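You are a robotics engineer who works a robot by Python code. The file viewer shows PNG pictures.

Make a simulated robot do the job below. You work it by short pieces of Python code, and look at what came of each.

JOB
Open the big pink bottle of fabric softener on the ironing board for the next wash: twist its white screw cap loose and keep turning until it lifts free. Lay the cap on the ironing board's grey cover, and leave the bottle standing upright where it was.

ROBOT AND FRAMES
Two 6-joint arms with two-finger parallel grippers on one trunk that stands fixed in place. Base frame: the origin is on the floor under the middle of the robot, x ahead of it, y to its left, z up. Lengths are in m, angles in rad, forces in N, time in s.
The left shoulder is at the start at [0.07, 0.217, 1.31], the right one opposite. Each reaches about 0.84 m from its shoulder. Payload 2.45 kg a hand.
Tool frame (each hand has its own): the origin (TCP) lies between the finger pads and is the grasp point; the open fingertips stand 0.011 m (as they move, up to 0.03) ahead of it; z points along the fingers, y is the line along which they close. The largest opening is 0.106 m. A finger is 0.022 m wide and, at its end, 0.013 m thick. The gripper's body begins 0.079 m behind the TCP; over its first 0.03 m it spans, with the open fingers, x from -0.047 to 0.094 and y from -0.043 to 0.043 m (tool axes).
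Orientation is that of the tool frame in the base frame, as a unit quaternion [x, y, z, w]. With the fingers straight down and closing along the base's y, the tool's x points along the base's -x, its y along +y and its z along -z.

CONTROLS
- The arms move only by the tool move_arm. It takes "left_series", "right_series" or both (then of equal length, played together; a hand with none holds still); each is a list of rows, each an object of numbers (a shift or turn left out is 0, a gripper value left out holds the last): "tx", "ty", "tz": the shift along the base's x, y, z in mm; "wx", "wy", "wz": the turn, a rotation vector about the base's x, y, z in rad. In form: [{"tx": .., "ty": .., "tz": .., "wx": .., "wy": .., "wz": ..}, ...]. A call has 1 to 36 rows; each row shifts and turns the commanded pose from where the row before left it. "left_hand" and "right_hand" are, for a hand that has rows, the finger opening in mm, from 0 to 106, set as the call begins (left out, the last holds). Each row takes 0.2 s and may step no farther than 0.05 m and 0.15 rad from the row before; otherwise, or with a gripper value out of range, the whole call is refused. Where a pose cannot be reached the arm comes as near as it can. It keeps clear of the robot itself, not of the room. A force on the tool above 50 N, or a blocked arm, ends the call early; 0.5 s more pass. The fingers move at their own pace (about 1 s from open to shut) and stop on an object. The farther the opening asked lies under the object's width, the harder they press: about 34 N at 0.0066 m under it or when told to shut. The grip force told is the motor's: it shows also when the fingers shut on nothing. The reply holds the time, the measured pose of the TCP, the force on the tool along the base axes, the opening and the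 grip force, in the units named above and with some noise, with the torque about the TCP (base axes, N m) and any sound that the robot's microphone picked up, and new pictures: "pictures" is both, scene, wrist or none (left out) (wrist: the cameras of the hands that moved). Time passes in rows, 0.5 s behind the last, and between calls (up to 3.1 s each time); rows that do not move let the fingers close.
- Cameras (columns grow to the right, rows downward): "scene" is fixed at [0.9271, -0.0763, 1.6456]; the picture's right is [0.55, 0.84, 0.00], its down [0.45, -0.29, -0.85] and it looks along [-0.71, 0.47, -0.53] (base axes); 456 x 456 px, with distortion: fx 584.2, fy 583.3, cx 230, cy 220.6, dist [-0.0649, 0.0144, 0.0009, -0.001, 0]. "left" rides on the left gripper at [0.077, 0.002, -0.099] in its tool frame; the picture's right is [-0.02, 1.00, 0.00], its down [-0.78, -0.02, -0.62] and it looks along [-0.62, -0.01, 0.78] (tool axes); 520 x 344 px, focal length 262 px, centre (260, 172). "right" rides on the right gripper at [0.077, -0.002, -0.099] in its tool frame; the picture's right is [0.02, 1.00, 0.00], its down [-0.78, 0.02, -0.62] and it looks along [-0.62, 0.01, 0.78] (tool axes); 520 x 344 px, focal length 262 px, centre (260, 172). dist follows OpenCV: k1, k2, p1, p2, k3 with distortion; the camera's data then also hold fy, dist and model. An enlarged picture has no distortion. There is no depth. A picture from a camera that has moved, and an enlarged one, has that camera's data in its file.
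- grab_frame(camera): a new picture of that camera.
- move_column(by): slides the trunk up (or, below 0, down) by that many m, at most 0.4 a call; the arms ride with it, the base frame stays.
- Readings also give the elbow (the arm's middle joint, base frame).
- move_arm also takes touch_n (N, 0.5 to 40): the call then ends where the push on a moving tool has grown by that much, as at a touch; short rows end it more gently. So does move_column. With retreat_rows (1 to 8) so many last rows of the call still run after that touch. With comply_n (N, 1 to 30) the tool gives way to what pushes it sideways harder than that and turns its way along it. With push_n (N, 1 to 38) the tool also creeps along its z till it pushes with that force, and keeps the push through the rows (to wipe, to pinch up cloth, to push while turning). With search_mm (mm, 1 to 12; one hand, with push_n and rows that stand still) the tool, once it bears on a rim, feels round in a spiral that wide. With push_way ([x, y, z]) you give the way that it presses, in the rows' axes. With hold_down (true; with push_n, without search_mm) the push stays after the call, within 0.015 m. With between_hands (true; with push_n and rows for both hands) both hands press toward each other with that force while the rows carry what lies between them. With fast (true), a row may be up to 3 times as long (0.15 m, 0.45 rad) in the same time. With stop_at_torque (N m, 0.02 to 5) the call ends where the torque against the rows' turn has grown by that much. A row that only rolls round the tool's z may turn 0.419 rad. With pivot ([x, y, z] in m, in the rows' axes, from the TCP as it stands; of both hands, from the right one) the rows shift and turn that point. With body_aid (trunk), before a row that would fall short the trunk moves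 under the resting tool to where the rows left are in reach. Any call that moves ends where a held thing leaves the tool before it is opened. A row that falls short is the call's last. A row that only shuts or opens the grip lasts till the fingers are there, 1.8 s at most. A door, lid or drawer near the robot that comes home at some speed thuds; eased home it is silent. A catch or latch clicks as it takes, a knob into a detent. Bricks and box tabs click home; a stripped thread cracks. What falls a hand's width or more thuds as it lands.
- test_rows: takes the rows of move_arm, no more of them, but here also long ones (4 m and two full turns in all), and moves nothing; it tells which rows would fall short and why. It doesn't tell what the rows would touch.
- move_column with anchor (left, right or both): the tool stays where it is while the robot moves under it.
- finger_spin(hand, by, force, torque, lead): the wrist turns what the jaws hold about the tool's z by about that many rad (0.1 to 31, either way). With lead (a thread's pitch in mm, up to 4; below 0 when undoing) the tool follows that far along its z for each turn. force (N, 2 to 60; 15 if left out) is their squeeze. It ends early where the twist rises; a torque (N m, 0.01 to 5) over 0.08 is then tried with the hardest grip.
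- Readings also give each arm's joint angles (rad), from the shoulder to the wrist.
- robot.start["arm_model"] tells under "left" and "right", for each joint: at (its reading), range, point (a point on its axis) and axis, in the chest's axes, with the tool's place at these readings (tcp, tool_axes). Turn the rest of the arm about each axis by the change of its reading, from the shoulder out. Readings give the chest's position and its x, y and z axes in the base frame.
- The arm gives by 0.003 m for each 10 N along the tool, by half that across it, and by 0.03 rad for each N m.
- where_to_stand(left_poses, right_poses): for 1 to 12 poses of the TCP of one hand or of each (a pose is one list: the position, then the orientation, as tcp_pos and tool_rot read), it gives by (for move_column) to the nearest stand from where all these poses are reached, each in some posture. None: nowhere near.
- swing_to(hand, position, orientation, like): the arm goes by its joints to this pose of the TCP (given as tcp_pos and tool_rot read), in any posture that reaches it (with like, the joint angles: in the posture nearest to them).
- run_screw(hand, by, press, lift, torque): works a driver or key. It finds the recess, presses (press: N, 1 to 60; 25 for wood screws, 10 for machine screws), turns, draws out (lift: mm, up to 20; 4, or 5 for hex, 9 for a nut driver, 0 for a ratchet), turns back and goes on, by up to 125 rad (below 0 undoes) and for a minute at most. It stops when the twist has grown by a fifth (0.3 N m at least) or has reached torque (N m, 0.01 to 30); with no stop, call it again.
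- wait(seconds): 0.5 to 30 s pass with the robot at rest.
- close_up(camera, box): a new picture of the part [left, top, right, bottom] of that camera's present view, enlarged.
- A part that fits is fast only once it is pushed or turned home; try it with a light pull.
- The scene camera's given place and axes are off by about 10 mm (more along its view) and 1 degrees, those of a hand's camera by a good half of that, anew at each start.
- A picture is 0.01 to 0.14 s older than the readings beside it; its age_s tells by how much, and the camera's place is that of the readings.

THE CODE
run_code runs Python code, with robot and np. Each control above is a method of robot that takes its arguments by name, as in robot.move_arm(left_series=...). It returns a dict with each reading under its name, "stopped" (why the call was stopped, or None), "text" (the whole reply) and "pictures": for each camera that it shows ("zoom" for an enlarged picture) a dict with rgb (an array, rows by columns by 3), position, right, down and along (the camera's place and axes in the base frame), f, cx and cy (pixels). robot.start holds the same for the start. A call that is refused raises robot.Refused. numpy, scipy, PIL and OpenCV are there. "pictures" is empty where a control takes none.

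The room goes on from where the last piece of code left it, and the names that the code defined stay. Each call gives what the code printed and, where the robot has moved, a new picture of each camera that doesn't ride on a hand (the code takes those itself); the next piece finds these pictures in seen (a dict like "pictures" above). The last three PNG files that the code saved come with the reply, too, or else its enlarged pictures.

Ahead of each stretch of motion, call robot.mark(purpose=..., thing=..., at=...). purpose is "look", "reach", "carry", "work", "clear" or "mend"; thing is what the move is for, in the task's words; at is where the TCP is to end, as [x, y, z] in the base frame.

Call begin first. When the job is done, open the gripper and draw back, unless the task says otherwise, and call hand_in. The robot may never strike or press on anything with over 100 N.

Request:
begin()

```text
The code runs in /workdir/runs/start0.
t: 0.0
left_tcp_pos: [0.3438, 0.498, 1.3582]
left_tool_rot: [-0.001, 1.0, 0.0, 0.0]
left_contact_force: [0.0, -0.1, 0.0]
left_moment: [0.04, 0.0, -0.02]
left_width: 0.1062
left_finger_force: 0.0
left_joint angles: [0.401, 2.035, 0.0, 1.62, 2.051, -1.948, 0.047]
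left_elbow: [0.0448, 0.4836, 1.4417]
right_tcp_pos: [0.6063, 0.0288, 1.3054]
right_tool_rot: [0.0, 1.0, -0.001, -0.001]
right_contact_force: [0.0, 0.3, 0.0]
right_moment: [0.03, -0.02, -0.01]
right_width: 0.1058
right_finger_force: 0.0
right_joint angles: [1.845, -0.401, 0.0, 0.192, 0.117, -2.012, 0.438]
right_elbow: [0.3247, -0.1026, 1.415]
trunk travel left (down, up): [-0.783, 0.157]
chest position: [0.0032, 0.0031, 1.3096]
chest axes: [[1.0, 0.0004, -0.0028], [-0.0004, 1.0, -0.0021], [0.0028, 0.0021, 1.0]]
at 0 s; pictures: scene
```

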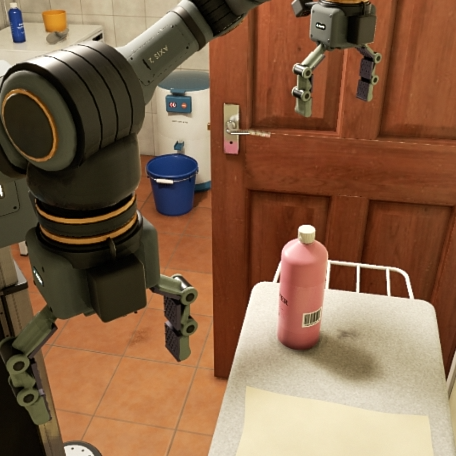

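```python
from PIL import Image
import json
print(robot.start.keys())
print(robot.start['arm_model'])
P={}
for c in ['scene','left','right']:
    r=robot.grab_frame(camera=c)
    p=r['pictures'][c]; P[c]=p
    print(c,{k:v for k,v in p.items() if k!='rgb'})
    im=Image.fromarray(p['rgb']); im=im.resize((im.width*2,im.height*2),Image.LANCZOS); im.save(f'{c}.png')
```

```text
dict_keys(['stopped', 'text', 't', 'left_tcp_pos', 'left_tool_rot', 'left_contact_force', 'left_moment', 'left_width', 'left_finger_force', 'left_joint angles', 'left_elbow', 'right_tcp_pos', 'right_tool_rot', 'right_contact_force', 'right_moment', 'right_width', 'right_finger_force', 'right_joint angles', 'right_elbow', 'trunk travel left (down, up)', 'chest position', 'chest axes', 'pictures', 'arm_model'])
{'left': {'at': [0.4023, 2.03523, 0.0, 1.62036, 2.05129, -1.94831, 0.04747], 'range': [[-1.15192, 2.96706], [-0.40143, 2.56563], [0.0, 0.0], [0.03491, 2.51327], [-2.86234, 2.86234], [-2.00713, 0.95993], [-3.00197, 3.00197]], 'point': [[0.0664, 0.1449, 0.0009], [0.0664, 0.214, 0.0011], [0.0506, 0.2937, 0.038], [0.041, 0.4798, 0.1358], [0.1328, 0.5015, 0.1871], [0.3359, 0.4916, 0.2689], [0.3362, 0.4918, 0.2139]], 'axis': [[0.0, -1.0, -0.0021], [0.9191, -0.0008, 0.3941], [0.0, 0.0, 0.0], [0.3523, 0.4497, -0.8208], [-0.9267, 0.0451, -0.3731], [-0.0469, -0.9989, -0.0043], [-0.005, -0.0041, 1.0]], 'slides': [False, False, False, False, False, False, False], 'tcp': [0.337, 0.4925, 0.0519], 'tool_axes': [[-1.0, -0.0006, -0.005], [-0.0006, 1.0, 0.0041], [0.005, 0.0041, -1.0]]}, 'right': {'at': [1.84516, -0.4016, 0.0, 0.19199, 0.11746, -2.01219, 0.43808], 'range': [[-1.15192, 2.96706], [-0.40143, 2.56563], [0.0, 0.0], [0.03491, 2.51327], [-2.86234, 2.86234], [-2.00713, 0.95993], [-3.00197, 3.00197]], 'point':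 [[0.0664, -0.1504, 0.0003], [0.0664, -0.2194, 0.0002], [0.1454, -0.1846, 0.0227], [0.3217, -0.1033, 0.1038], [0.419, -0.0616, 0.1218], [0.598, 0.0224, 0.2165], [0.5983, 0.0225, 0.1615]], 'axis': [[0.0, -1.0, -0.0021], [0.2736, 0.002, -0.9618], [0.0, 0.0, 0.0], [0.3759, -0.9207, 0.105], [0.8168, 0.3827, 0.4316], [0.4246, -0.9054, -0.0007], [0.0042, 0.0027, -1.0]], 'slides': [False, False, False, False, False, False, False], 'tcp': [0.5989, 0.0229, -0.0005], 'tool_axes': [[-1.0, -0.0004, -0.0042], [-0.0004, 1.0, 0.0027], [0.0042, 0.0027, -1.0]]}}
scene {'position': array([ 0.9271, -0.0763,  1.6456]), 'right': array([0.5499, 0.8352, 0.    ]), 'down': array([ 0.4459, -0.2935, -0.8456]), 'along': array([-0.7063,  0.465 , -0.5338]), 'f': 584.2, 'cx': 230.0, 'cy': 220.6, 'fy': 583.3, 'dist': array([-0.0649,  0.0144,  0.0009, -0.001 ,  0.    ]), 'model': 'radial', 'age_s': 0.047}
left {'position': array([0.2682, 0.4988, 1.4558]), 'right': array([1.920e-02, 9.998e-01, 3.000e-04]), 'down': array([ 0.7831, -0.0153,  0.6217]), 'along': array([ 0.6216, -0.0116, -0.7832]), 'f': 261.5, 'cx': 260.0, 'cy': 172.0, 'age_s': 0.043}
right {'position': array([0.5297, 0.0263, 1.4045]), 'right': array([-2.040e-02,  9.998e-01,  5.000e-04]), 'down': array([0.7844, 0.0157, 0.6201]), 'along': array([ 0.62  ,  0.0131, -0.7845]), 'f': 261.5, 'cx': 260.0, 'cy': 172.0, 'age_s': 0.014}
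at 0 s; pictures: scene.png, left.png, right.png
```

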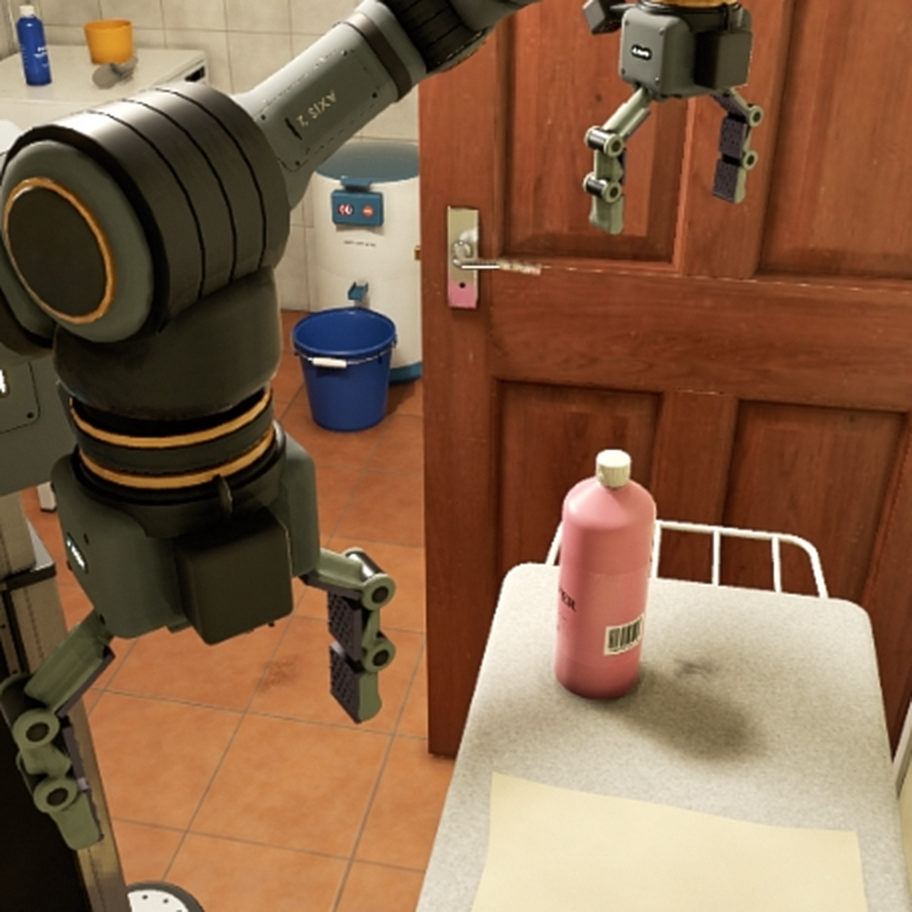

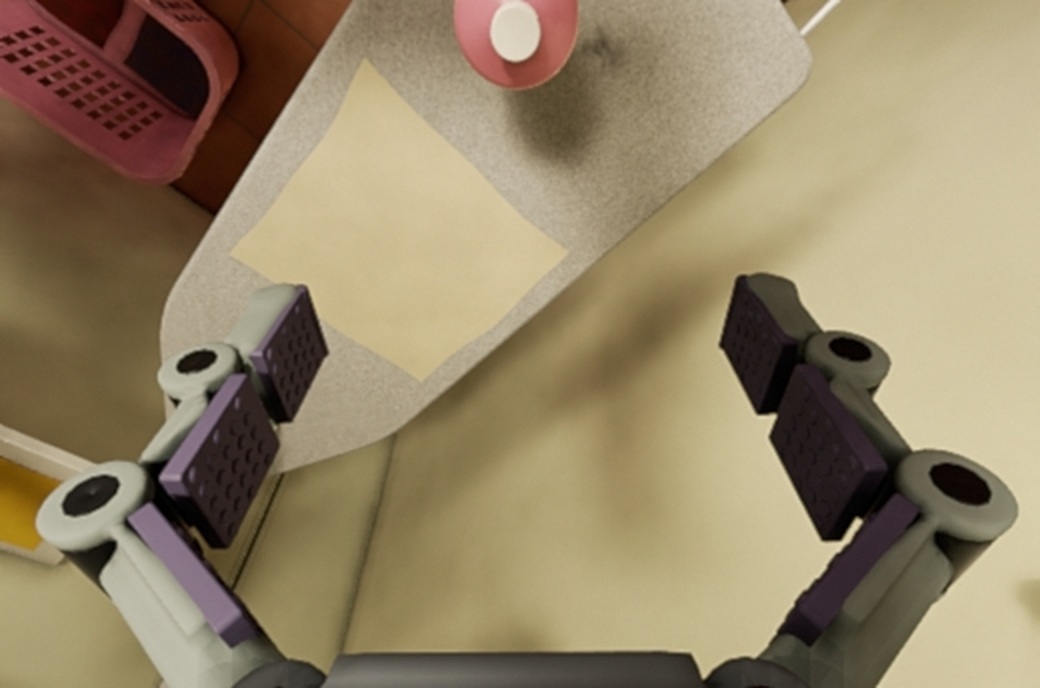

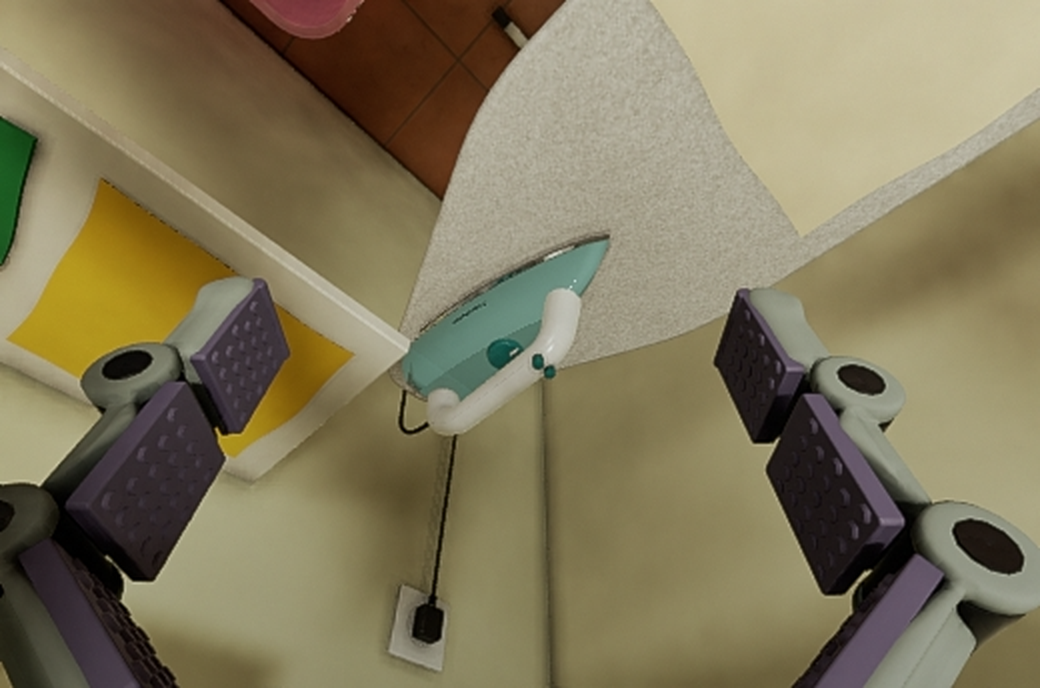

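```python
def zoom(c,box,name):
    r=robot.close_up(camera=c,box=box); p=r['pictures']['zoom']
    print(name,p['rgb'].shape,{k:v for k,v in p.items() if k!='rgb'})
    Image.fromarray(p['rgb']).save(name+'.png'); return p
Z1=zoom('scene',[230,215,375,360],'z1')
Z2=zoom('scene',[270,215,346,291],'z2')
Z3=zoom('left',[210,0,310,86],'z3')
```

```text
z1 (456, 456, 3) {'position': array([ 0.9271, -0.0763,  1.6456]), 'right': array([0.5499, 0.8352, 0.    ]), 'down': array([ 0.4459, -0.2935, -0.8456]), 'along': array([-0.7063,  0.465 , -0.5338]), 'f': 1820.9, 'cx': 0.1, 'cy': 17.5, 'age_s': 0.047}
z2 (456, 456, 3) {'position': array([ 0.9271, -0.0763,  1.6456]), 'right': array([0.5499, 0.8352, 0.    ]), 'down': array([ 0.4459, -0.2935, -0.8456]), 'along': array([-0.7063,  0.465 , -0.5338]), 'f': 3483.4, 'cx': -238.8, 'cy': 33.8, 'age_s': 0.047}
z3 (344, 520, 3) {'position': array([0.2682, 0.4988, 1.4558]), 'right': array([1.920e-02, 9.998e-01, 3.000e-04]), 'down': array([ 0.7831, -0.0153,  0.6217]), 'along': array([ 0.6216, -0.0116, -0.7832]), 'f': 1046.2, 'cx': 260.0, 'cy': 688.0, 'age_s': 0.043}
at 0 s; pictures: z1.png, z2.png, z3.png
```

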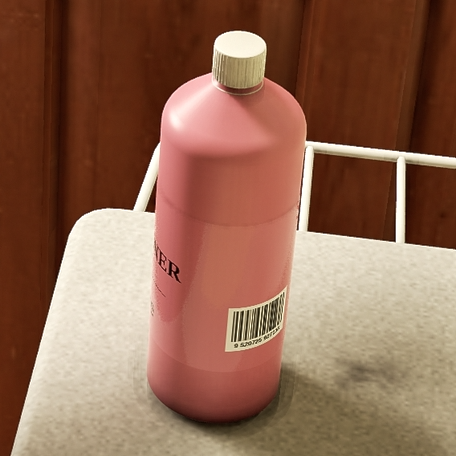

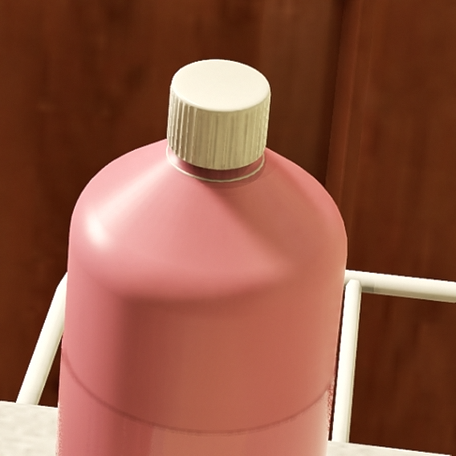

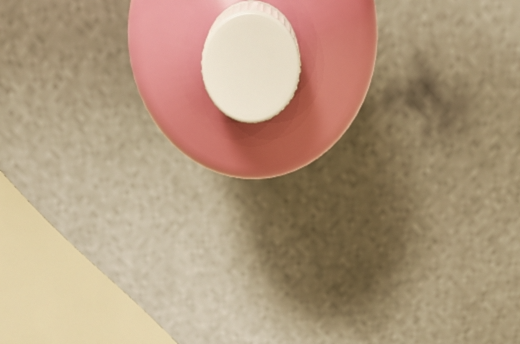

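```python
import cv2
def ray(p,u,v):
    if 'dist' in p:
        K=np.array([[p['f'],0,p['cx']],[0,p['fy'],p['cy']],[0,0,1]])
        x,y=cv2.undistortPoints(np.array([[[u,v]]],float),K,np.array(p['dist']))[0,0]
    else:
        x=(u-p['cx'])/p['f']; y=(v-p['cy'])/p['f']
    d=p['along']+x*p['right']+y*p['down']
    return np.array(p['position']),d/np.linalg.norm(d)
def tri(*rs):
    A=np.zeros((3,3));b=np.zeros(3)
    for o,d in rs:
        M=np.eye(3)-np.outer(d,d);A+=M;b+=M@o
    X=np.linalg.solve(A,b)
    return X,[np.linalg.norm(np.cross(X-o,d)) for o,d in rs]
def onz(p,u,v,z):
    o,d=ray(p,u,v); return o+d*(z-o[2])/d[2]
def proj(p,X):
    q=np.array(X)-p['position']; x=q@p['right']/(q@p['along']); y=q@p['down']/(q@p['along'])
    if 'dist' in p:
        k1,k2,p1,p2,k3=p['dist']; r2=x*x+y*y; s=1+k1*r2+k2*r2*r2
        x,y=x*s+2*p1*x*y+p2*(r2+2*x*x), y*s+p1*(r2+2*y*y)+2*p2*x*y
        return np.array([p['cx']+p['f']*x,p['cy']+p['fy']*y])
    return np.array([p['cx']+p['f']*x,p['cy']+p['f']*y])
np.set_printoptions(precision=4,suppress=True)
cap,e=tri(ray(Z2,220,85),ray(Z3,250.5,67)); print(cap,e)
for p,w in((Z2,100),(Z3,97)):
    print('capd',w/p['f']*((cap-p['position'])@p['along']))
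# cloth corners
for a,b in (((493/2,773/2),(366/2,58/2)),((857/2,832/2),(570/2,252/2))):
    print(tri(ray(P['scene'],*a),ray(P['left'],*b)))
print('stain',tri(ray(Z1,380,372),ray(Z3,422,95)))
print('cloth corner', tri(ray(P['left'],421/2,381/2),ray(P['right'],801/2,237/2)))
```

```text
[0.3119 0.4909 1.1073] [np.float64(0.005650473849471586), np.float64(0.005650473849471887)]
capd 0.028294706269326023
capd 0.027836819705179507
(array([0.3632, 0.3368, 0.863 ]), [np.float64(0.00634075650376231), np.float64(0.006340756503762395)])
(array([0.5835, 0.5505, 0.8671]), [np.float64(0.00686615413137272), np.float64(0.006866154131372385)])
stain (array([0.3618, 0.5772, 0.8628]), [np.float64(0.0011293984727434663), np.float64(0.0011293984727435242)])
cloth corner (array([0.789 , 0.3416, 0.8815]), [np.float64(0.0017979353812155104), np.float64(0.001797935381215358)])
at 0 s; pictures: none, as the robot has not moved
```

```python
zb=0.866
S,L,R=P['scene'],P['left'],P['right']
print('board scene');
for uv in [(417,912),(505,580),(525,563),(855,603),(890,760),(910,890)]: print(uv,onz(S,uv[0]/2,uv[1]/2,zb))
print('board left')
for uv in [(352,0),(215,215),(165,310),(280,472),(400,430),(805,85),(785,5)]: print(uv,onz(L,uv[0]/2,uv[1]/2,zb))
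print('cloth left')
for uv in [(366,58),(230,254),(421,381),(570,252)]: print(uv,onz(L,uv[0]/2,uv[1]/2,zb))
print('board right')
for uv in [(565,0),(490,90),(443,200),(400,340),(560,370),(730,312),(1039,120)]: print(uv,onz(R,uv[0]/2,uv[1]/2,zb))
print('cloth right')
for uv in [(652,0),(720,135),(801,237),(1039,88)]: print(uv,onz(R,uv[0]/2,uv[1]/2,zb))
print('iron')
for uv in [(609,236),(520,268),(415,335)]: print(uv,onz(R,uv[0]/2,uv[1]/2,zb))
print('door bottom',onz(S,429/2,752/2,0),onz(S,452/2,757/2,0))
print('bottle base front',onz(Z1,212,422,zb), 'L/R',onz(Z1,147,378,zb),onz(Z1,279,390,zb))

from scipy.spatial.transform import Rotation as Rot
from scipy.optimize import least_squares
AM=robot.start['arm_model']
C0=np.array(robot.start['chest position']); CA=np.array(robot.start['chest axes'])
def fk(h,q,dz=0,pts=False):
    m=AM[h]; Rr=np.eye(3); t=np.zeros(3); ps=[]
    for i in range(7):
        a=np.array(m['axis'][i]); p=np.array(m['point'][i])
        ps.append(Rr@p+t)
        if np.linalg.norm(a)<.5: continue
        Ri=Rot.from_rotvec(a/np.linalg.norm(a)*(q[i]-m['at'][i])).as_matrix()
        t=t+Rr@(p-Ri@p); Rr=Rr@Ri
    pos=Rr@np.array(m['tcp'])+t; T=Rr@np.array(m['tool_axes']).T
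    W=lambda x: CA.T@x+C0+[0,0,dz]
    if pts: return [W(x) for x in ps]+[W(pos)]
    return W(pos),CA.T@T
for h in ('left','right'): print(fk(h,AM[h]['at']))
idx=[0,1,3,4,5,6]
def ik(h,pos,T,q0,dz=0):
    rg=np.array(AM[h]['range'])[idx]
    def f(x):
        q=np.zeros(7);q[idx]=x; p,Tt=fk(h,q,dz)
        return np.r_[p-pos,0.2*Rot.from_matrix(Tt@T.T).as_rotvec()]
    x0=np.clip(np.array(q0)[idx],rg[:,0]+1e-4,rg[:,1]-1e-4)
    s=least_squares(f,x0,bounds=(rg[:,0],rg[:,1]),max_nfev=60)
    q=np.zeros(7);q[idx]=s.x
    return q,np.linalg.norm(s.fun)
def ikall(h,pos,T,dz=0,n=12):
    rg=np.array(AM[h]['range']); out=[]; rs=np.random.RandomState(0)
    for k in range(n):
        q,e=ik(h,pos,T,rs.uniform(rg[:,0],rg[:,1]),dz)
        if e<1e-3 and not any(np.abs(q-o).max()<.05 for o in out): out.append(q)
    return out
def side(yaw,pitch,camup):
    y,p=np.radians([yaw,pitch])
    z=np.array([np.cos(y)*np.cos(p),np.sin(y)*np.cos(p),-np.sin(p)])
    yy=np.array([-np.sin(y),np.cos(y),0])*(-1 if camup else 1)
    return np.c_[np.cross(yy,z),yy,z]
for yaw in (30,60,90):
    print('right at bottle',yaw,robot.where_to_stand(right_poses=[[0.312,0.491,0.98]+list(Rot.from_matrix(side(yaw,0,False)).as_quat())])['text'])
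```

```text
board scene
(417, 912) [0.4433 0.2029 0.866 ]
(505, 580) [0.1506 0.4917 0.866 ]
(525, 563) [0.1388 0.5262 0.866 ]
(855, 603) [0.3816 0.7714 0.866 ]
(890, 760) [0.5438 0.6298 0.866 ]
(910, 890) [0.6427 0.5348 0.866 ]
board left
(352, 0) [0.3178 0.3392 0.866 ]
(215, 215) [0.5309 0.1268 0.866 ]
(165, 310) [0.6674 0.0053 0.866 ]
(280, 472) [1.0199 0.0557 0.866 ]
(400, 430) [0.9142 0.2879 0.866 ]
(805, 85) [0.4003 0.7912 0.866 ]
(785, 5) [0.3297 0.7499 0.866 ]
cloth left
(366, 58) [0.3668 0.3425 0.866 ]
(230, 254) [0.5836 0.1256 0.866 ]
(421, 381) [0.8054 0.3377 0.866 ]
(570, 252) [0.5891 0.5561 0.866 ]
board right
(565, 0) [0.5759 0.0664 0.866 ]
(490, 90) [0.6488 0.0006 0.866 ]
(443, 200) [ 0.7591 -0.0517  0.866 ]
(400, 340) [ 0.9518 -0.1213  0.866 ]
(560, 370) [0.9995 0.0909 0.866 ]
(730, 312) [0.899  0.2972 0.866 ]
(1039, 120) [0.665  0.5386 0.866 ]
cloth right
(652, 0) [0.5744 0.1415 0.866 ]
(720, 135) [0.6856 0.2293 0.866 ]
(801, 237) [0.7948 0.3496 0.866 ]
(1039, 88) [0.6366 0.5203 0.866 ]
iron
(609, 236) [0.798  0.1325 0.866 ]
(520, 268) [0.8413 0.033  0.866 ]
(415, 335) [ 0.9432 -0.1009  0.866 ]
door bottom [-0.3757  0.7126  0.    ] [-0.3419  0.7416  0.    ]
bottle base front [0.3402 0.4606 0.866 ] L/R [0.2893 0.451  0.866 ] [0.3416 0.5115 0.866 ]
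(array([0.3401, 0.4958, 1.3595]), array([[-1.    , -0.001 ,  0.0022],
       [-0.001 ,  1.    ,  0.002 ],
       [-0.0022,  0.002 , -1.    ]]))
(array([0.6021, 0.0262, 1.3074]), array([[-1.    , -0.0008,  0.0014],
       [-0.0008,  1.    ,  0.0006],
       [-0.0014,  0.0006, -1.    ]]))
right at bottle 30 by: None
right at bottle 60 by: None
right at bottle 90 by: None
at 0 s; pictures: scene
```

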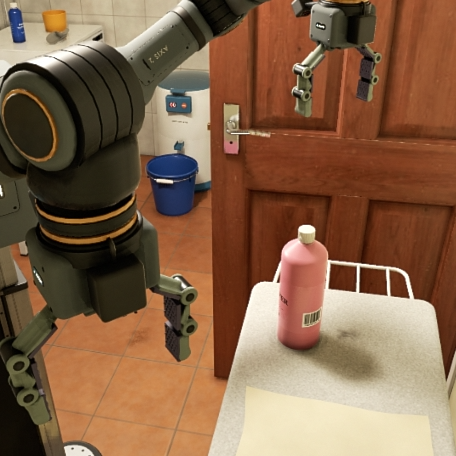

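```python
def margin(h,q):
    rg=np.array(AM[h]['range'])[idx]; x=q[idx]
    return np.minimum(x-rg[:,0],rg[:,1]-x).min()
B=np.array([0.313,0.488,0.985])
for dz in (0,-0.15):
  for pitch in (0,25):
    for yaw in (-20,10,40):
      for cu in (False,True):
        T=side(yaw,pitch,cu)
        for q in ikall('left',B,T,dz,n=6):
            q2,e=ik('left',B-0.11*T[:,2],T,q,dz)
            print(dz,pitch,yaw,cu,np.round(q[idx],2),round(margin('left',q),2),'pre',round(margin('left',q2),2),round(e,3))
```

```text
0 0 40 False [-1.07  0.98  2.11 -1.23 -1.33  2.26] 0.08 pre 0.0 0.015
0 0 40 True [-1.07  0.98  2.11 -1.23 -1.33 -0.88] 0.08 pre 0.0 0.015
at 0 s; pictures: none, as the robot has not moved
```

```python
import time
def rotm(a,t):
    K=np.array([[0,-a[2],a[1]],[a[2],0,-a[0]],[-a[1],a[0],0]]); return np.eye(3)+np.sin(t)*K+(1-np.cos(t))*K@K
PRE={h:[(np.array(AM[h]['axis'][i])/max(np.linalg.norm(AM[h]['axis'][i]),1e-9),np.array(AM[h]['point'][i]),AM[h]['at'][i]) for i in idx] for h in AM}
def fkj(h,x,dz=0):
    Rr=np.eye(3);t=np.zeros(3);ax=[];ps=[]
    for (a,p,q0),q in zip(PRE[h],x):
        ax.append(Rr@a);ps.append(Rr@p+t)
        Ri=rotm(a,q-q0); t=t+Rr@(p-Ri@p); Rr=Rr@Ri
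    pos=Rr@np.array(AM[h]['tcp'])+t; T=Rr@np.array(AM[h]['tool_axes']).T
    ax=np.array(ax);ps=np.array(ps)
    J=np.r_[CA.T@np.cross(ax,pos-ps).T,0.2*CA.T@ax.T]
    off=C0+[0,0,dz]
    return CA.T@pos+off,CA.T@T,J,ps@CA+off
RG={h:np.array(AM[h]['range'])[idx] for h in AM}
def ik6(h,pos,T,x0,dz=0,lim=True,it=40):
    x=np.array(x0,float)
    for k in range(it):
        p,Tt,J,_=fkj(h,x,dz)
        e=np.r_[pos-p,0.2*Rot.from_matrix(T@Tt.T).as_rotvec()]
        if np.linalg.norm(e)<2e-4: break
        d=J.T@np.linalg.solve(J@J.T+1e-4*np.eye(6),e); d*=min(1,0.5/np.abs(d).max())
        x=x+d
        if lim: x=np.clip(x,RG[h][:,0],RG[h][:,1])
    return x,np.linalg.norm(e)
def mg(h,x): return np.minimum(x-RG[h][:,0],RG[h][:,1]-x).min()
def sols(h,pos,T,dz,n=10):
    out=[];rs=np.random.RandomState(1)
    for k in range(n):
        x,e=ik6(h,pos,T,rs.uniform(RG[h][:,0],RG[h][:,1]),dz,lim=False)
        x=(x+np.pi)%(2*np.pi)-np.pi
        for xx in (x, np.r_[x[:3],x[3]+np.pi,-x[4],x[5]+np.pi]):
            xx=(xx+np.pi)%(2*np.pi)-np.pi
            if e<1e-3 and mg(h,xx)>0:
                xx,ee=ik6(h,pos,T,xx,dz)
                if ee<1e-3 and not any(np.abs(xx-o).max()<.1 for o in out): out.append(xx)
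    return out
t0=time.time()
for dz in (0.1,0,-0.1,-0.2,-0.3):
  for pitch in (0,20,40):
    for yaw in (0,30,60,90):
        T=side(yaw,pitch,True)
        for x in sols('left',B,T,dz,n=8):
            x2,e=ik6('left',B-0.09*T[:,2],T,x,dz)
            print(dz,pitch,yaw,np.round(x,2),round(mg('left',x),2),'pre',round(mg('left',x2),2),round(e,3))
print(time.time()-t0)
```

```text
0.1 0 0 [-0.88  0.83  1.44 -2.38 -0.97  0.11] 0.27 pre 0.07 0.0
0.1 0 30 [-0.84  0.59  1.68  1.33  0.92  2.59] 0.04 pre 0.0 0.018
0.1 0 30 [-0.84  0.59  1.68 -1.82 -0.92 -0.55] 0.31 pre 0.13 0.0
0.1 0 60 [-0.61  0.3   1.7  -1.53 -1.15 -1.04] 0.55 pre 0.42 0.0
0.1 0 90 [-0.27  0.16  1.51 -1.42 -1.56 -1.23] 0.45 pre 0.3 0.0
0.1 20 30 [-1.06  0.98  1.96  2.02  0.92  2.3 ] 0.04 pre 0.0 0.236
0.1 20 30 [-1.06  0.98  1.96 -1.12 -0.92 -0.84] 0.09 pre 0.0 0.221
0.1 20 60 [-0.72  0.5   1.98 -0.93 -1.17 -1.33] 0.44 pre 0.28 0.0
0.1 20 90 [-0.36  0.27  1.8  -0.96 -1.58 -1.42] 0.43 pre 0.32 0.0
0.1 40 60 [-0.81  1.01  2.14 -0.23 -1.3  -1.24] 0.34 pre 0.07 0.0
0.1 40 90 [-0.41  0.56  1.98 -0.34 -1.7  -1.39] 0.31 pre 0.16 0.0
0 0 60 [-0.77  0.54  2.1  -1.25 -1.33 -1.26] 0.38 pre 0.26 0.0
0 0 90 [-0.37  0.24  1.9  -1.34 -1.65 -1.52] 0.36 pre 0.24 0.0
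0 20 60 [-0.94  1.23  2.32 -0.46 -1.64 -1.03] 0.19 pre 0.0 0.01
0 20 90 [-0.39  0.45  2.12 -0.82 -1.82 -1.6 ] 0.19 pre 0.26 0.0
0 40 90 [-0.46  1.05  2.24  0.13 -1.95 -1.13] 0.06 pre 0.0 0.053
0 40 90 [-0.85  2.09  2.24  0.85 -1.48 -0.3 ] 0.27 pre 0.0 0.03
-0.1 0 90 [-0.37  0.42  2.2  -1.23 -1.81 -1.78] 0.2 pre 0.12 0.0
-0.1 20 90 [-0.78  2.33  2.35  0.99 -1.77 -0.17] 0.16 pre 0.0 0.406
5.799350261688232
at 0 s; pictures: none, as the robot has not moved
```

```python
def down(roll=0,tilt=0,tdir=45):
    T0=np.diag([-1.,1,-1]); T0=rotm(np.array([0,0,1.]),np.radians(roll))@T0
    a=np.radians(tdir); ax=np.array([np.sin(a),-np.cos(a),0])
    return rotm(ax,np.radians(tilt))@T0
print(down(0,20,45)[:,2])
xr0=np.array(AM['right']['at'])[idx]; xl0=np.array(AM['left']['at'])[idx]
for dz in (0,-0.05,-0.1,-0.15,-0.2):
    for spot in ((0.665,0.055),(0.65,0.065),(0.68,0.04)):
        best=None
        for tilt in range(6,44,2):
            for td in (20,35,50,65,80):
                x,e=ik6('right',np.r_[spot,0.882],down(td,tilt,td),[1.0,-0.38,0.5,0,-1,0],dz)
                if e<3e-4 and mg('right',x)>0.005 and x[2]>0.2: best=(tilt,td,np.round(x,2));break
            if best:break
        print(dz,spot,best)
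for dz in (0,-0.05):
  for M in ((0.5,-0.10),(0.54,-0.06),(0.58,-0.03)):
    for z in (1.01,1.06):
        x,e=ik6('right',np.r_[M,z+0.115],down(),[1.2,-0.3,0.8,0,-1.8,0],dz)
        print(dz,M,z,'R',np.round(x,2),round(e,4))
        for yaw in (-20,-40,-60):
            print('    L',yaw,[ (np.round(x,2),round(mg('left',x),2)) for x in sols('left',np.r_[M,z],side(yaw,0,True),dz,n=5)])
def topview(p,z,x0=0.1,x1=1.0,y0=-0.2,y1=0.85,s=800):
    xs=np.arange(x1,x0,-1/s); ys=np.arange(y1,y0,-1/s); X,Y=np.meshgrid(xs,ys,indexing='ij')
    q=np.stack([X,Y,np.full_like(X,z)],-1)-p['position']
    d=q@p['along']; u=p['cx']+p['f']*(q@p['right'])/d; v=p['cy']+p['f']*(q@p['down'])/d
    im=cv2.remap(p['rgb'],u.astype('f4'),v.astype('f4'),cv2.INTER_LINEAR)
    for gx in np.arange(0.1,1.01,0.1):
        r=int((x1-gx)*s); cv2.line(im,(0,r),(im.shape[1],r),(0,0,255),1); cv2.putText(im,f'{gx:.1f}',(0,r),0,0.5,(255,0,0))
    for gy in np.arange(-0.2,0.85,0.1):
        c=int((y1-gy)*s); cv2.line(im,(c,0),(c,im.shape[0]),(0,0,255),1); cv2.putText(im,f'{gy:.1f}',(c,15),0,0.5,(255,0,0))
    return im
Image.fromarray(topview(L,zb)).save('tl.png');Image.fromarray(topview(R,zb)).save('tr.png')
```

```text
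[ 0.2418  0.2418 -0.9397]
0 (0.665, 0.055) (22, 35, array([ 0.91, -0.38,  0.45, -0.12, -1.04, -0.3 ]))
0 (0.65, 0.065) (20, 50, array([ 0.96, -0.38,  0.39, -0.03, -1.08, -0.58]))
0 (0.68, 0.04) (24, 20, array([ 0.91, -0.38,  0.44, -0.24, -0.98,  0.  ]))
-0.05 (0.665, 0.055) (18, 50, array([ 1.03, -0.37,  0.42, -0.02, -1.22, -0.57]))
-0.05 (0.65, 0.065) (18, 65, array([ 1.03, -0.37,  0.42,  0.04, -1.27, -0.84]))
-0.05 (0.68, 0.04) (18, 20, array([ 1.04, -0.4 ,  0.41, -0.2 , -1.17,  0.02]))
-0.1 (0.665, 0.055) (14, 50, array([ 1.12, -0.39,  0.43, -0.04, -1.37, -0.53]))
-0.1 (0.65, 0.065) (18, 65, array([ 0.99, -0.4 ,  0.65,  0.02, -1.46, -0.82]))
-0.1 (0.68, 0.04) (14, 35, array([ 1.2 , -0.38,  0.3 , -0.07, -1.29, -0.26]))
-0.15 (0.665, 0.055) (14, 65, array([ 1.22, -0.38,  0.42,  0.04, -1.49, -0.79]))
-0.15 (0.65, 0.065) (12, 80, array([ 1.33, -0.39,  0.23,  0.09, -1.46, -1.02]))
-0.15 (0.68, 0.04) (12, 35, array([ 1.27, -0.39,  0.33, -0.06, -1.42, -0.25]))
-0.2 (0.665, 0.055) (12, 65, array([ 1.34, -0.39,  0.36,  0.06, -1.56, -0.76]))
-0.2 (0.65, 0.065) (14, 80, array([ 1.26, -0.4 ,  0.5 ,  0.09, -1.65, -1.01]))
-0.2 (0.68, 0.04) (12, 35, array([ 1.3 , -0.39,  0.44, -0.05, -1.55, -0.25]))
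0 (0.5, -0.1) 1.01 R [ 0.73 -0.4   1.75 -0.55 -2.01 -0.14] 0.139
    L -20 []
    L -40 []
    L -60 []
0 (0.5, -0.1) 1.06 R [ 0.89 -0.4   1.73 -0.57 -2.01 -0.16] 0.1795
    L -20 []
    L -40 []
    L -60 []
0 (0.54, -0.06) 1.01 R [ 0.82 -0.4   1.5  -0.44 -2.01  0.03] 0.1031
    L -20 []
    L -40 []
    L -60 [(array([ 0.03, -0.28,  1.58,  1.27, -1.05,  1.62]), np.float64(0.12))]
0 (0.54, -0.06) 1.06 R [ 0.97 -0.4   1.47 -0.4  -2.01  0.05] 0.1334
    L -20 []
    L -40 []
    L -60 [(array([ 0.04, -0.33,  1.72,  1.15, -1.11,  1.77]), np.float64(0.07))]
0 (0.58, -0.03) 1.01 R [ 0.96 -0.4   1.21 -0.31 -2.01  0.18] 0.0601
    L -20 []
    L -40 [(array([-0.03, -0.36,  1.63,  1.19, -0.72,  1.61]), np.float64(0.04)), (array([-0.03, -0.36,  1.63, -1.95,  0.72, -1.54]), np.float64(0.04))]
    L -60 [(array([ 0.17, -0.16,  1.44,  1.39, -1.03,  1.62]), np.float64(0.24))]
0 (0.58, -0.03) 1.06 R [ 1.09 -0.4   1.17 -0.26 -2.01  0.21] 0.0833
    L -20 []
    L -40 []
    L -60 [(array([ 0.17, -0.19,  1.59,  1.28, -1.06,  1.79]), np.float64(0.22))]
-0.05 (0.5, -0.1) 1.01 R [ 0.89 -0.4   1.73 -0.57 -2.01 -0.16] 0.1795
    L -20 []
    L -40 []
    L -60 []
-0.05 (0.5, -0.1) 1.06 R [ 1.07 -0.4   1.68 -0.54 -2.01 -0.13] 0.2166
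    L -20 []
    L -40 []
    L -60 []
-0.05 (0.54, -0.06) 1.01 R [ 0.97 -0.4   1.47 -0.4  -2.01  0.05] 0.1334
    L -20 []
    L -40 []
    L -60 [(array([ 0.04, -0.33,  1.72,  1.15, -1.11,  1.77]), np.float64(0.07))]
-0.05 (0.54, -0.06) 1.06 R [ 1.13 -0.4   1.41 -0.33 -2.01  0.11] 0.1599
    L -20 []
    L -40 []
    L -60 [(array([ 0.06, -0.38,  1.84,  1.03, -1.17,  1.91]), np.float64(0.02))]
-0.05 (0.58, -0.03) 1.01 R [ 1.09 -0.4   1.17 -0.26 -2.01  0.21] 0.0833
    L -20 []
    L -40 []
    L -60 [(array([ 0.17, -0.19,  1.59,  1.28, -1.06,  1.79]), np.float64(0.22))]
-0.05 (0.58, -0.03) 1.06 R [ 1.23 -0.4   1.1  -0.19 -2.01  0.25] 0.1023
    L -20 []
    L -40 []
    L -60 [(array([ 0.2 , -0.21,  1.7 ,  1.18, -1.11,  1.95]), np.float64(0.19))]
at 0 s; pictures: tl.png, tr.png
```

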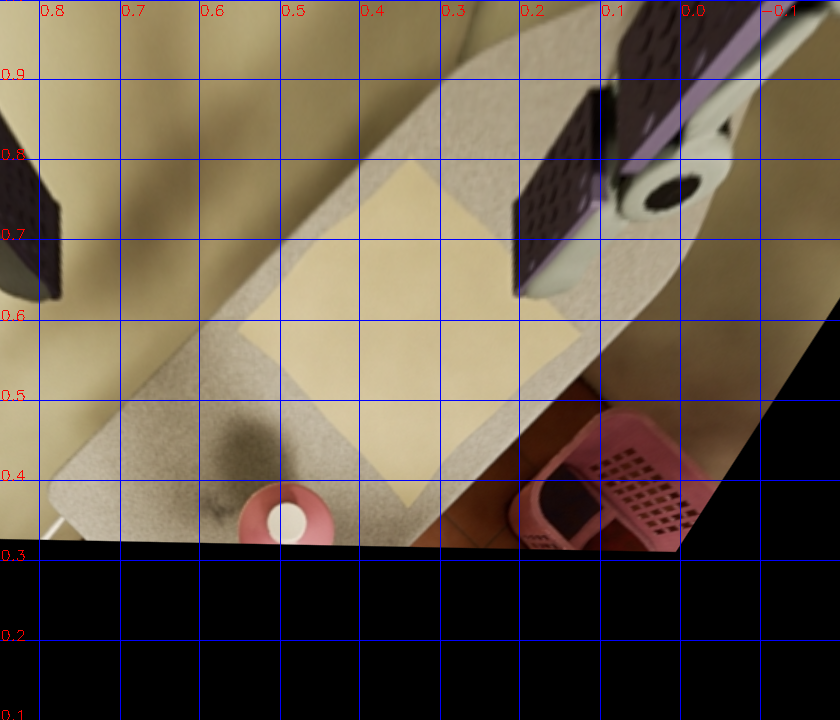

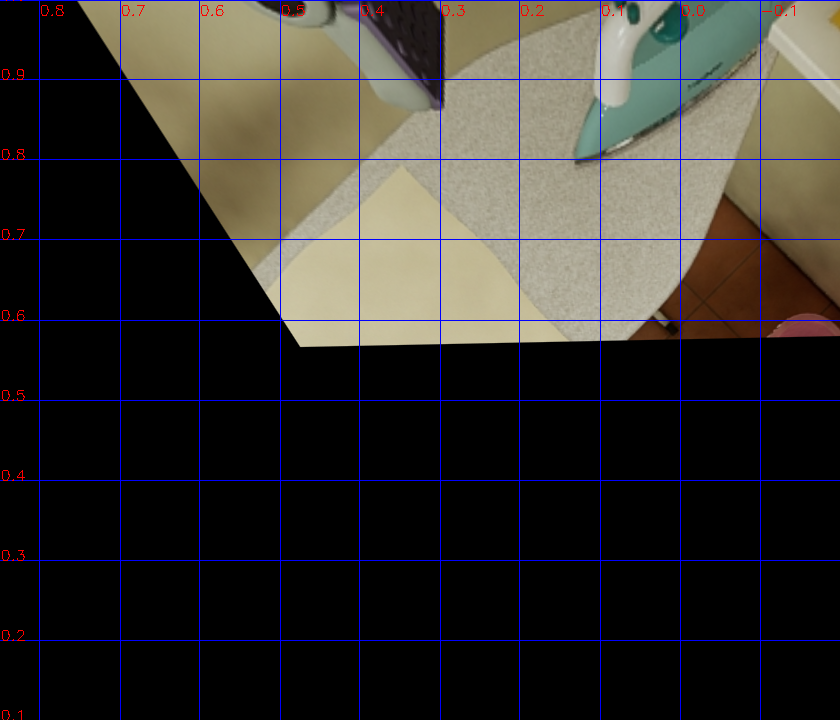

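```python
for zc in (1.0,1.05,1.10,1.15):   # right TCP height, at dz=0
    print('z',zc)
    for y in (0.02,0,-0.02,-0.04,-0.06,-0.09):
        row=[]
        for x_ in (0.54,0.56,0.58,0.60,0.62,0.64):
            x,e=ik6('right',np.r_[x_,y,zc],down(),[1.0,-0.3,0.8,0,-1.8,0],0,lim=False)
            s='   ---   '
            if e<1e-3:
                m=np.minimum(x-RG['right'][:,0],RG['right'][:,1]-x)
                bl=-9
                for yaw in (-30,-45,-60):
                    xl,el=ik6('left',np.r_[x_,y,zc-0.11],side(yaw,0,True),[0.17,-0.16,1.44,1.39,-1.03,1.62],0,lim=False)
                    if el<1e-3 and yaw==-45: bl=mg('left',xl)
                s=f'{m.min():5.2f}/{bl:4.2f}'
            row.append(s)
        print(f'{y:5.2f}',' '.join(row))
```

```text
z 1.0
 0.02 -0.19/0.29 -0.14/0.30 -0.10/0.31 -0.06/0.31 -0.02/0.32    ---   
 0.00 -0.16/0.25 -0.11/0.25 -0.07/0.26 -0.03/0.27  0.00/0.28  0.03/0.28
-0.02 -0.12/0.20 -0.08/0.21 -0.04/0.22 -0.00/0.23  0.03/0.24  0.06/0.25
-0.04 -0.08/0.15 -0.04/0.17 -0.00/0.18  0.03/0.19  0.06/0.20  0.09/0.21
-0.06 -0.04/0.11  0.00/0.13  0.03/0.14  0.06/0.15  0.09/0.17  0.12/0.18
-0.09 -0.05/0.05 -0.02/0.07  0.02/0.09  0.07/0.10  0.13/0.12  0.16/0.13
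z 1.05
 0.02 -0.21/0.27 -0.16/0.28 -0.11/0.29 -0.07/0.30 -0.04/0.30 -0.00/0.31
 0.00 -0.18/0.22 -0.13/0.23 -0.08/0.24 -0.05/0.25 -0.01/0.26  0.02/0.27
-0.02 -0.14/0.16 -0.09/0.17 -0.05/0.19 -0.01/0.20  0.02/0.21  0.05/0.23
-0.04 -0.11/0.11 -0.08/0.12 -0.04/0.14  0.01/0.16  0.05/0.17  0.08/0.19
-0.06 -0.14/0.05 -0.10/0.08 -0.07/0.10 -0.02/0.11  0.04/0.13  0.11/0.15
-0.09 -0.17/-0.02 -0.13/0.01 -0.09/0.03 -0.04/0.05  0.02/0.07  0.09/0.09
z 1.1
 0.02 -0.22/0.25 -0.16/0.26 -0.12/0.27 -0.08/0.28 -0.04/0.29 -0.00/0.29
 0.00 -0.18/0.18 -0.14/0.19 -0.10/0.21 -0.05/0.22 -0.01/0.23  0.02/0.25
-0.02 -0.20/0.11 -0.16/0.13 -0.12/0.15 -0.07/0.17  0.00/0.18  0.05/0.20
-0.04 -0.22/0.05 -0.19/0.07 -0.15/0.09 -0.09/0.12 -0.03/0.14  0.06/0.15
-0.06 -0.24/-0.02 -0.21/0.01 -0.17/0.04 -0.11/0.07 -0.05/0.09  0.03/0.11
-0.09 -0.28/-0.10 -0.24/-0.07 -0.19/-0.03 -0.14/-0.00 -0.08/0.02 -0.00/0.05
z 1.15
 0.02 -0.24/0.21 -0.21/0.23 -0.16/0.24 -0.09/0.26 -0.03/0.27  0.00/0.28
 0.00 -0.27/0.13 -0.23/0.15 -0.18/0.17 -0.12/0.19 -0.04/0.21  0.02/0.22
-0.02 -0.30/0.05 -0.26/0.08 -0.21/0.11 -0.15/0.13 -0.07/0.15  0.03/0.17
-0.04 -0.32/-0.03 -0.28/0.01 -0.23/0.04 -0.18/0.07 -0.10/0.10 -0.01/0.12
-0.06 -0.34/-0.10 -0.30/-0.06 -0.26/-0.02 -0.20/0.01 -0.13/0.04 -0.04/0.07
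-0.09 -0.38/-0.20 -0.33/-0.15 -0.28/-0.11 -0.23/-0.07 -0.16/-0.03 -0.08/0.00
at 0 s; pictures: none, as the robot has not moved
```

```python
print('wall floor line',onz(R,220/2,0,0),onz(R,443/2,200/2,0), onz(L,172/2,186/2,0),onz(L,215/2,215/2,0))
print('shelf back corner',tri(ray(L,58/2,565/2),ray(R,255/2,483/2)))
for z in (1.0,1.1,1.2):
    print(z,'front edge',onz(R,0,50/2,z),onz(R,410/2,345/2,z),'left cam',onz(L,0,425/2,z),onz(L,95/2,465/2,z))
a=zoom('left',[0,190,160,320],'a'); b=zoom('right',[0,0,300,260],'b')
```

```text
wall floor line [ 0.666  -0.6458  0.    ] [ 1.1281 -0.1772  0.    ] [ 0.8262 -0.5088  0.    ] [ 0.9167 -0.4195  0.    ]
shelf back corner (array([ 1.0931, -0.2996,  0.9926]), [np.float64(0.003866312217459476), np.float64(0.00386631221745932)])
1.0 front edge [ 0.6008 -0.3269  1.    ] [ 0.8528 -0.0755  1.    ] left cam [ 0.7483 -0.1698  1.    ] [ 0.8292 -0.091   1.    ]
1.1 front edge [ 0.5832 -0.2396  1.1   ] [ 0.7729 -0.0503  1.1   ] left cam [ 0.6429 -0.0231  1.1   ] [0.7061 0.0384 1.1   ]
1.2 front edge [ 0.5657 -0.1523  1.2   ] [ 0.6931 -0.0252  1.2   ] left cam [0.5376 0.1236 1.2   ] [0.583  0.1678 1.2   ]
a (344, 520, 3) {'position': array([0.2682, 0.4988, 1.4558]), 'right': array([0.0192, 0.9998, 0.0003]), 'down': array([ 0.7831, -0.0153,  0.6217]), 'along': array([ 0.6216, -0.0116, -0.7832]), 'f': 692.1, 'cx': 688.0, 'cy': -47.6, 'age_s': 0.043}
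b (344, 520, 3) {'position': array([0.5297, 0.0263, 1.4045]), 'right': array([-0.0204,  0.9998,  0.0005]), 'down': array([0.7844, 0.0157, 0.6201]), 'along': array([ 0.62  ,  0.0131, -0.7845]), 'f': 346.0, 'cx': 344.0, 'cy': 227.6, 'age_s': 0.014}
at 0 s; pictures: a.png, b.png
```

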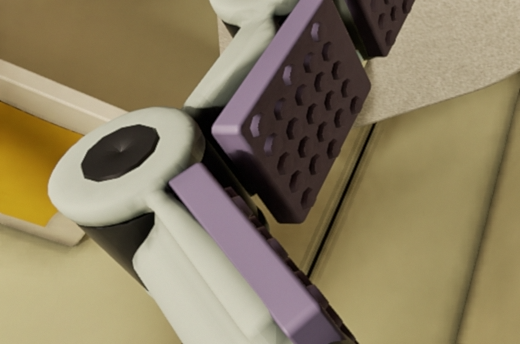

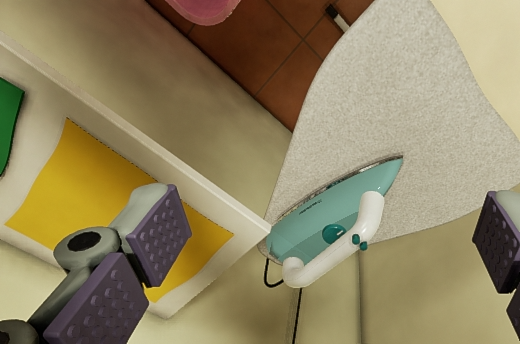

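```python
B=np.array([0.313,0.488,0.99])
for dz in (0,0.03):
 for pitch in (10,15,20):
  for yaw in (65,75,85):
    T=side(yaw,pitch,False)
    x,e=ik6('left',B,T,[-0.5,0.4,2.1,-0.9,-1.5,1.7],dz,lim=False)
    hz=np.array([np.cos(np.radians(yaw)),np.sin(np.radians(yaw)),0])
    x2,e2=ik6('left',B-0.075*hz+[0,0,0.02],T,x,dz,lim=False)
    print(dz,pitch,yaw,np.round(x,2),round(mg('left',x),2),'pre',np.round(x2,2),round(mg('left',x2),2),round(e2,4))
for pitch in (10,15,20):
  for yaw in (-35,-45,-55,-65):
    x,e=ik6('left',np.array([0.63,-0.055,1.03]),side(yaw,pitch,False),[0.17,-0.16,1.44,1.2,-1.03,-1.5],0.12,lim=False)
    print('M',pitch,yaw,np.round(x,2),round(mg('left',x),2),round(e,4))
```

```text
0 10 65 [-0.75  0.65  2.22 -0.94 -1.48  1.76] 0.3 pre [-0.83  0.11  2.37 -1.33 -1.21  1.54] 0.14 0.0
0 10 75 [-0.6   0.47  2.16 -1.02 -1.55  1.62] 0.35 pre [-0.64 -0.07  2.29 -1.43 -1.28  1.44] 0.23 0.0
0 10 85 [-0.45  0.36  2.08 -1.08 -1.66  1.56] 0.35 pre [-0.46 -0.12  2.17 -1.48 -1.44  1.41] 0.28 0.0
0 15 65 [-0.78  0.8   2.27 -0.76 -1.56  1.8 ] 0.24 pre [-0.83  0.18  2.43 -1.18 -1.28  1.48] 0.09 0.0001
0 15 75 [-0.61  0.56  2.21 -0.86 -1.62  1.62] 0.3 pre [-0.64 -0.04  2.34 -1.3  -1.33  1.36] 0.17 0.0
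0 15 85 [-0.46  0.42  2.13 -0.94 -1.72  1.54] 0.29 pre [-0.45 -0.1   2.23 -1.38 -1.48  1.34] 0.29 0.0
0 20 65 [-0.82  1.01  2.31 -0.52 -1.66  1.92] 0.2 pre [-0.83  0.29  2.48 -1.01 -1.4   1.45] 0.04 0.0001
0 20 75 [-0.62  0.69  2.26 -0.67 -1.7   1.67] 0.26 pre [-0.63  0.02  2.39 -1.16 -1.41  1.3 ] 0.12 0.0001
0 20 85 [-0.46  0.51  2.18 -0.77 -1.78  1.56] 0.22 pre [-0.44 -0.06  2.28 -1.26 -1.54  1.28] 0.24 0.0
0.03 10 65 [-0.72  0.52  2.12 -1.04 -1.37  1.76] 0.4 pre [-0.81  0.08  2.27 -1.37 -1.17  1.62] 0.25 0.0
0.03 10 75 [-0.58  0.38  2.06 -1.08 -1.47  1.67] 0.45 pre [-0.64 -0.06  2.19 -1.44 -1.28  1.54] 0.32 0.0
0.03 10 85 [-0.44  0.3   1.98 -1.12 -1.59  1.62] 0.41 pre [-0.46 -0.1   2.08 -1.48 -1.44  1.5 ] 0.3 0.0
0.03 15 65 [-0.74  0.62  2.17 -0.88 -1.43  1.75] 0.34 pre [-0.82  0.13  2.33 -1.23 -1.22  1.55] 0.19 0.0
0.03 15 75 [-0.59  0.46  2.12 -0.94 -1.52  1.65] 0.4 pre [-0.64 -0.03  2.25 -1.32 -1.31  1.46] 0.27 0.0
0.03 15 85 [-0.45  0.36  2.04 -0.99 -1.64  1.59] 0.37 pre [-0.46 -0.09  2.14 -1.37 -1.47  1.43] 0.32 0.0
0.03 20 65 [-0.76  0.75  2.22 -0.7  -1.5   1.79] 0.29 pre [-0.82  0.22  2.38 -1.07 -1.3   1.49] 0.13 0.0
0.03 20 75 [-0.6   0.55  2.17 -0.77 -1.58  1.65] 0.35 pre [-0.63  0.01  2.3  -1.18 -1.37  1.39] 0.21 0.0
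0.03 20 85 [-0.46  0.43  2.09 -0.84 -1.69  1.59] 0.32 pre [-0.45 -0.05  2.19 -1.25 -1.52  1.37] 0.32 0.0
M 10 -35 [ 0.18 -0.34  1.17  1.24 -0.47 -1.67] 0.06 0.0001
M 10 -45 [ 0.26 -0.26  1.1   1.29 -0.65 -1.67] 0.14 0.0
M 10 -55 [ 0.37 -0.19  0.97  1.35 -0.83 -1.72] 0.21 0.0
M 10 -65 [ 0.52 -0.14  0.75  1.42 -1.   -1.81] 0.26 0.0001
M 15 -35 [ 0.17 -0.36  1.23  0.93 -0.49 -1.39] 0.04 0.0
M 15 -45 [ 0.25 -0.28  1.16  1.06 -0.67 -1.47] 0.12 0.0
M 15 -55 [ 0.36 -0.21  1.04  1.17 -0.84 -1.56] 0.19 0.0
M 15 -65 [ 0.5  -0.16  0.85  1.26 -1.   -1.67] 0.25 0.0001
M 20 -35 [ 0.18 -0.38  1.27  0.68 -0.55 -1.16] 0.02 0.0
M 20 -45 [ 0.25 -0.3   1.21  0.85 -0.71 -1.29] 0.11 0.0
M 20 -55 [ 0.35 -0.23  1.1   0.99 -0.86 -1.41] 0.18 0.0
M 20 -65 [ 0.48 -0.17  0.92  1.11 -1.01 -1.54] 0.23 0.0
at 0 s; pictures: none, as the robot has not moved
```

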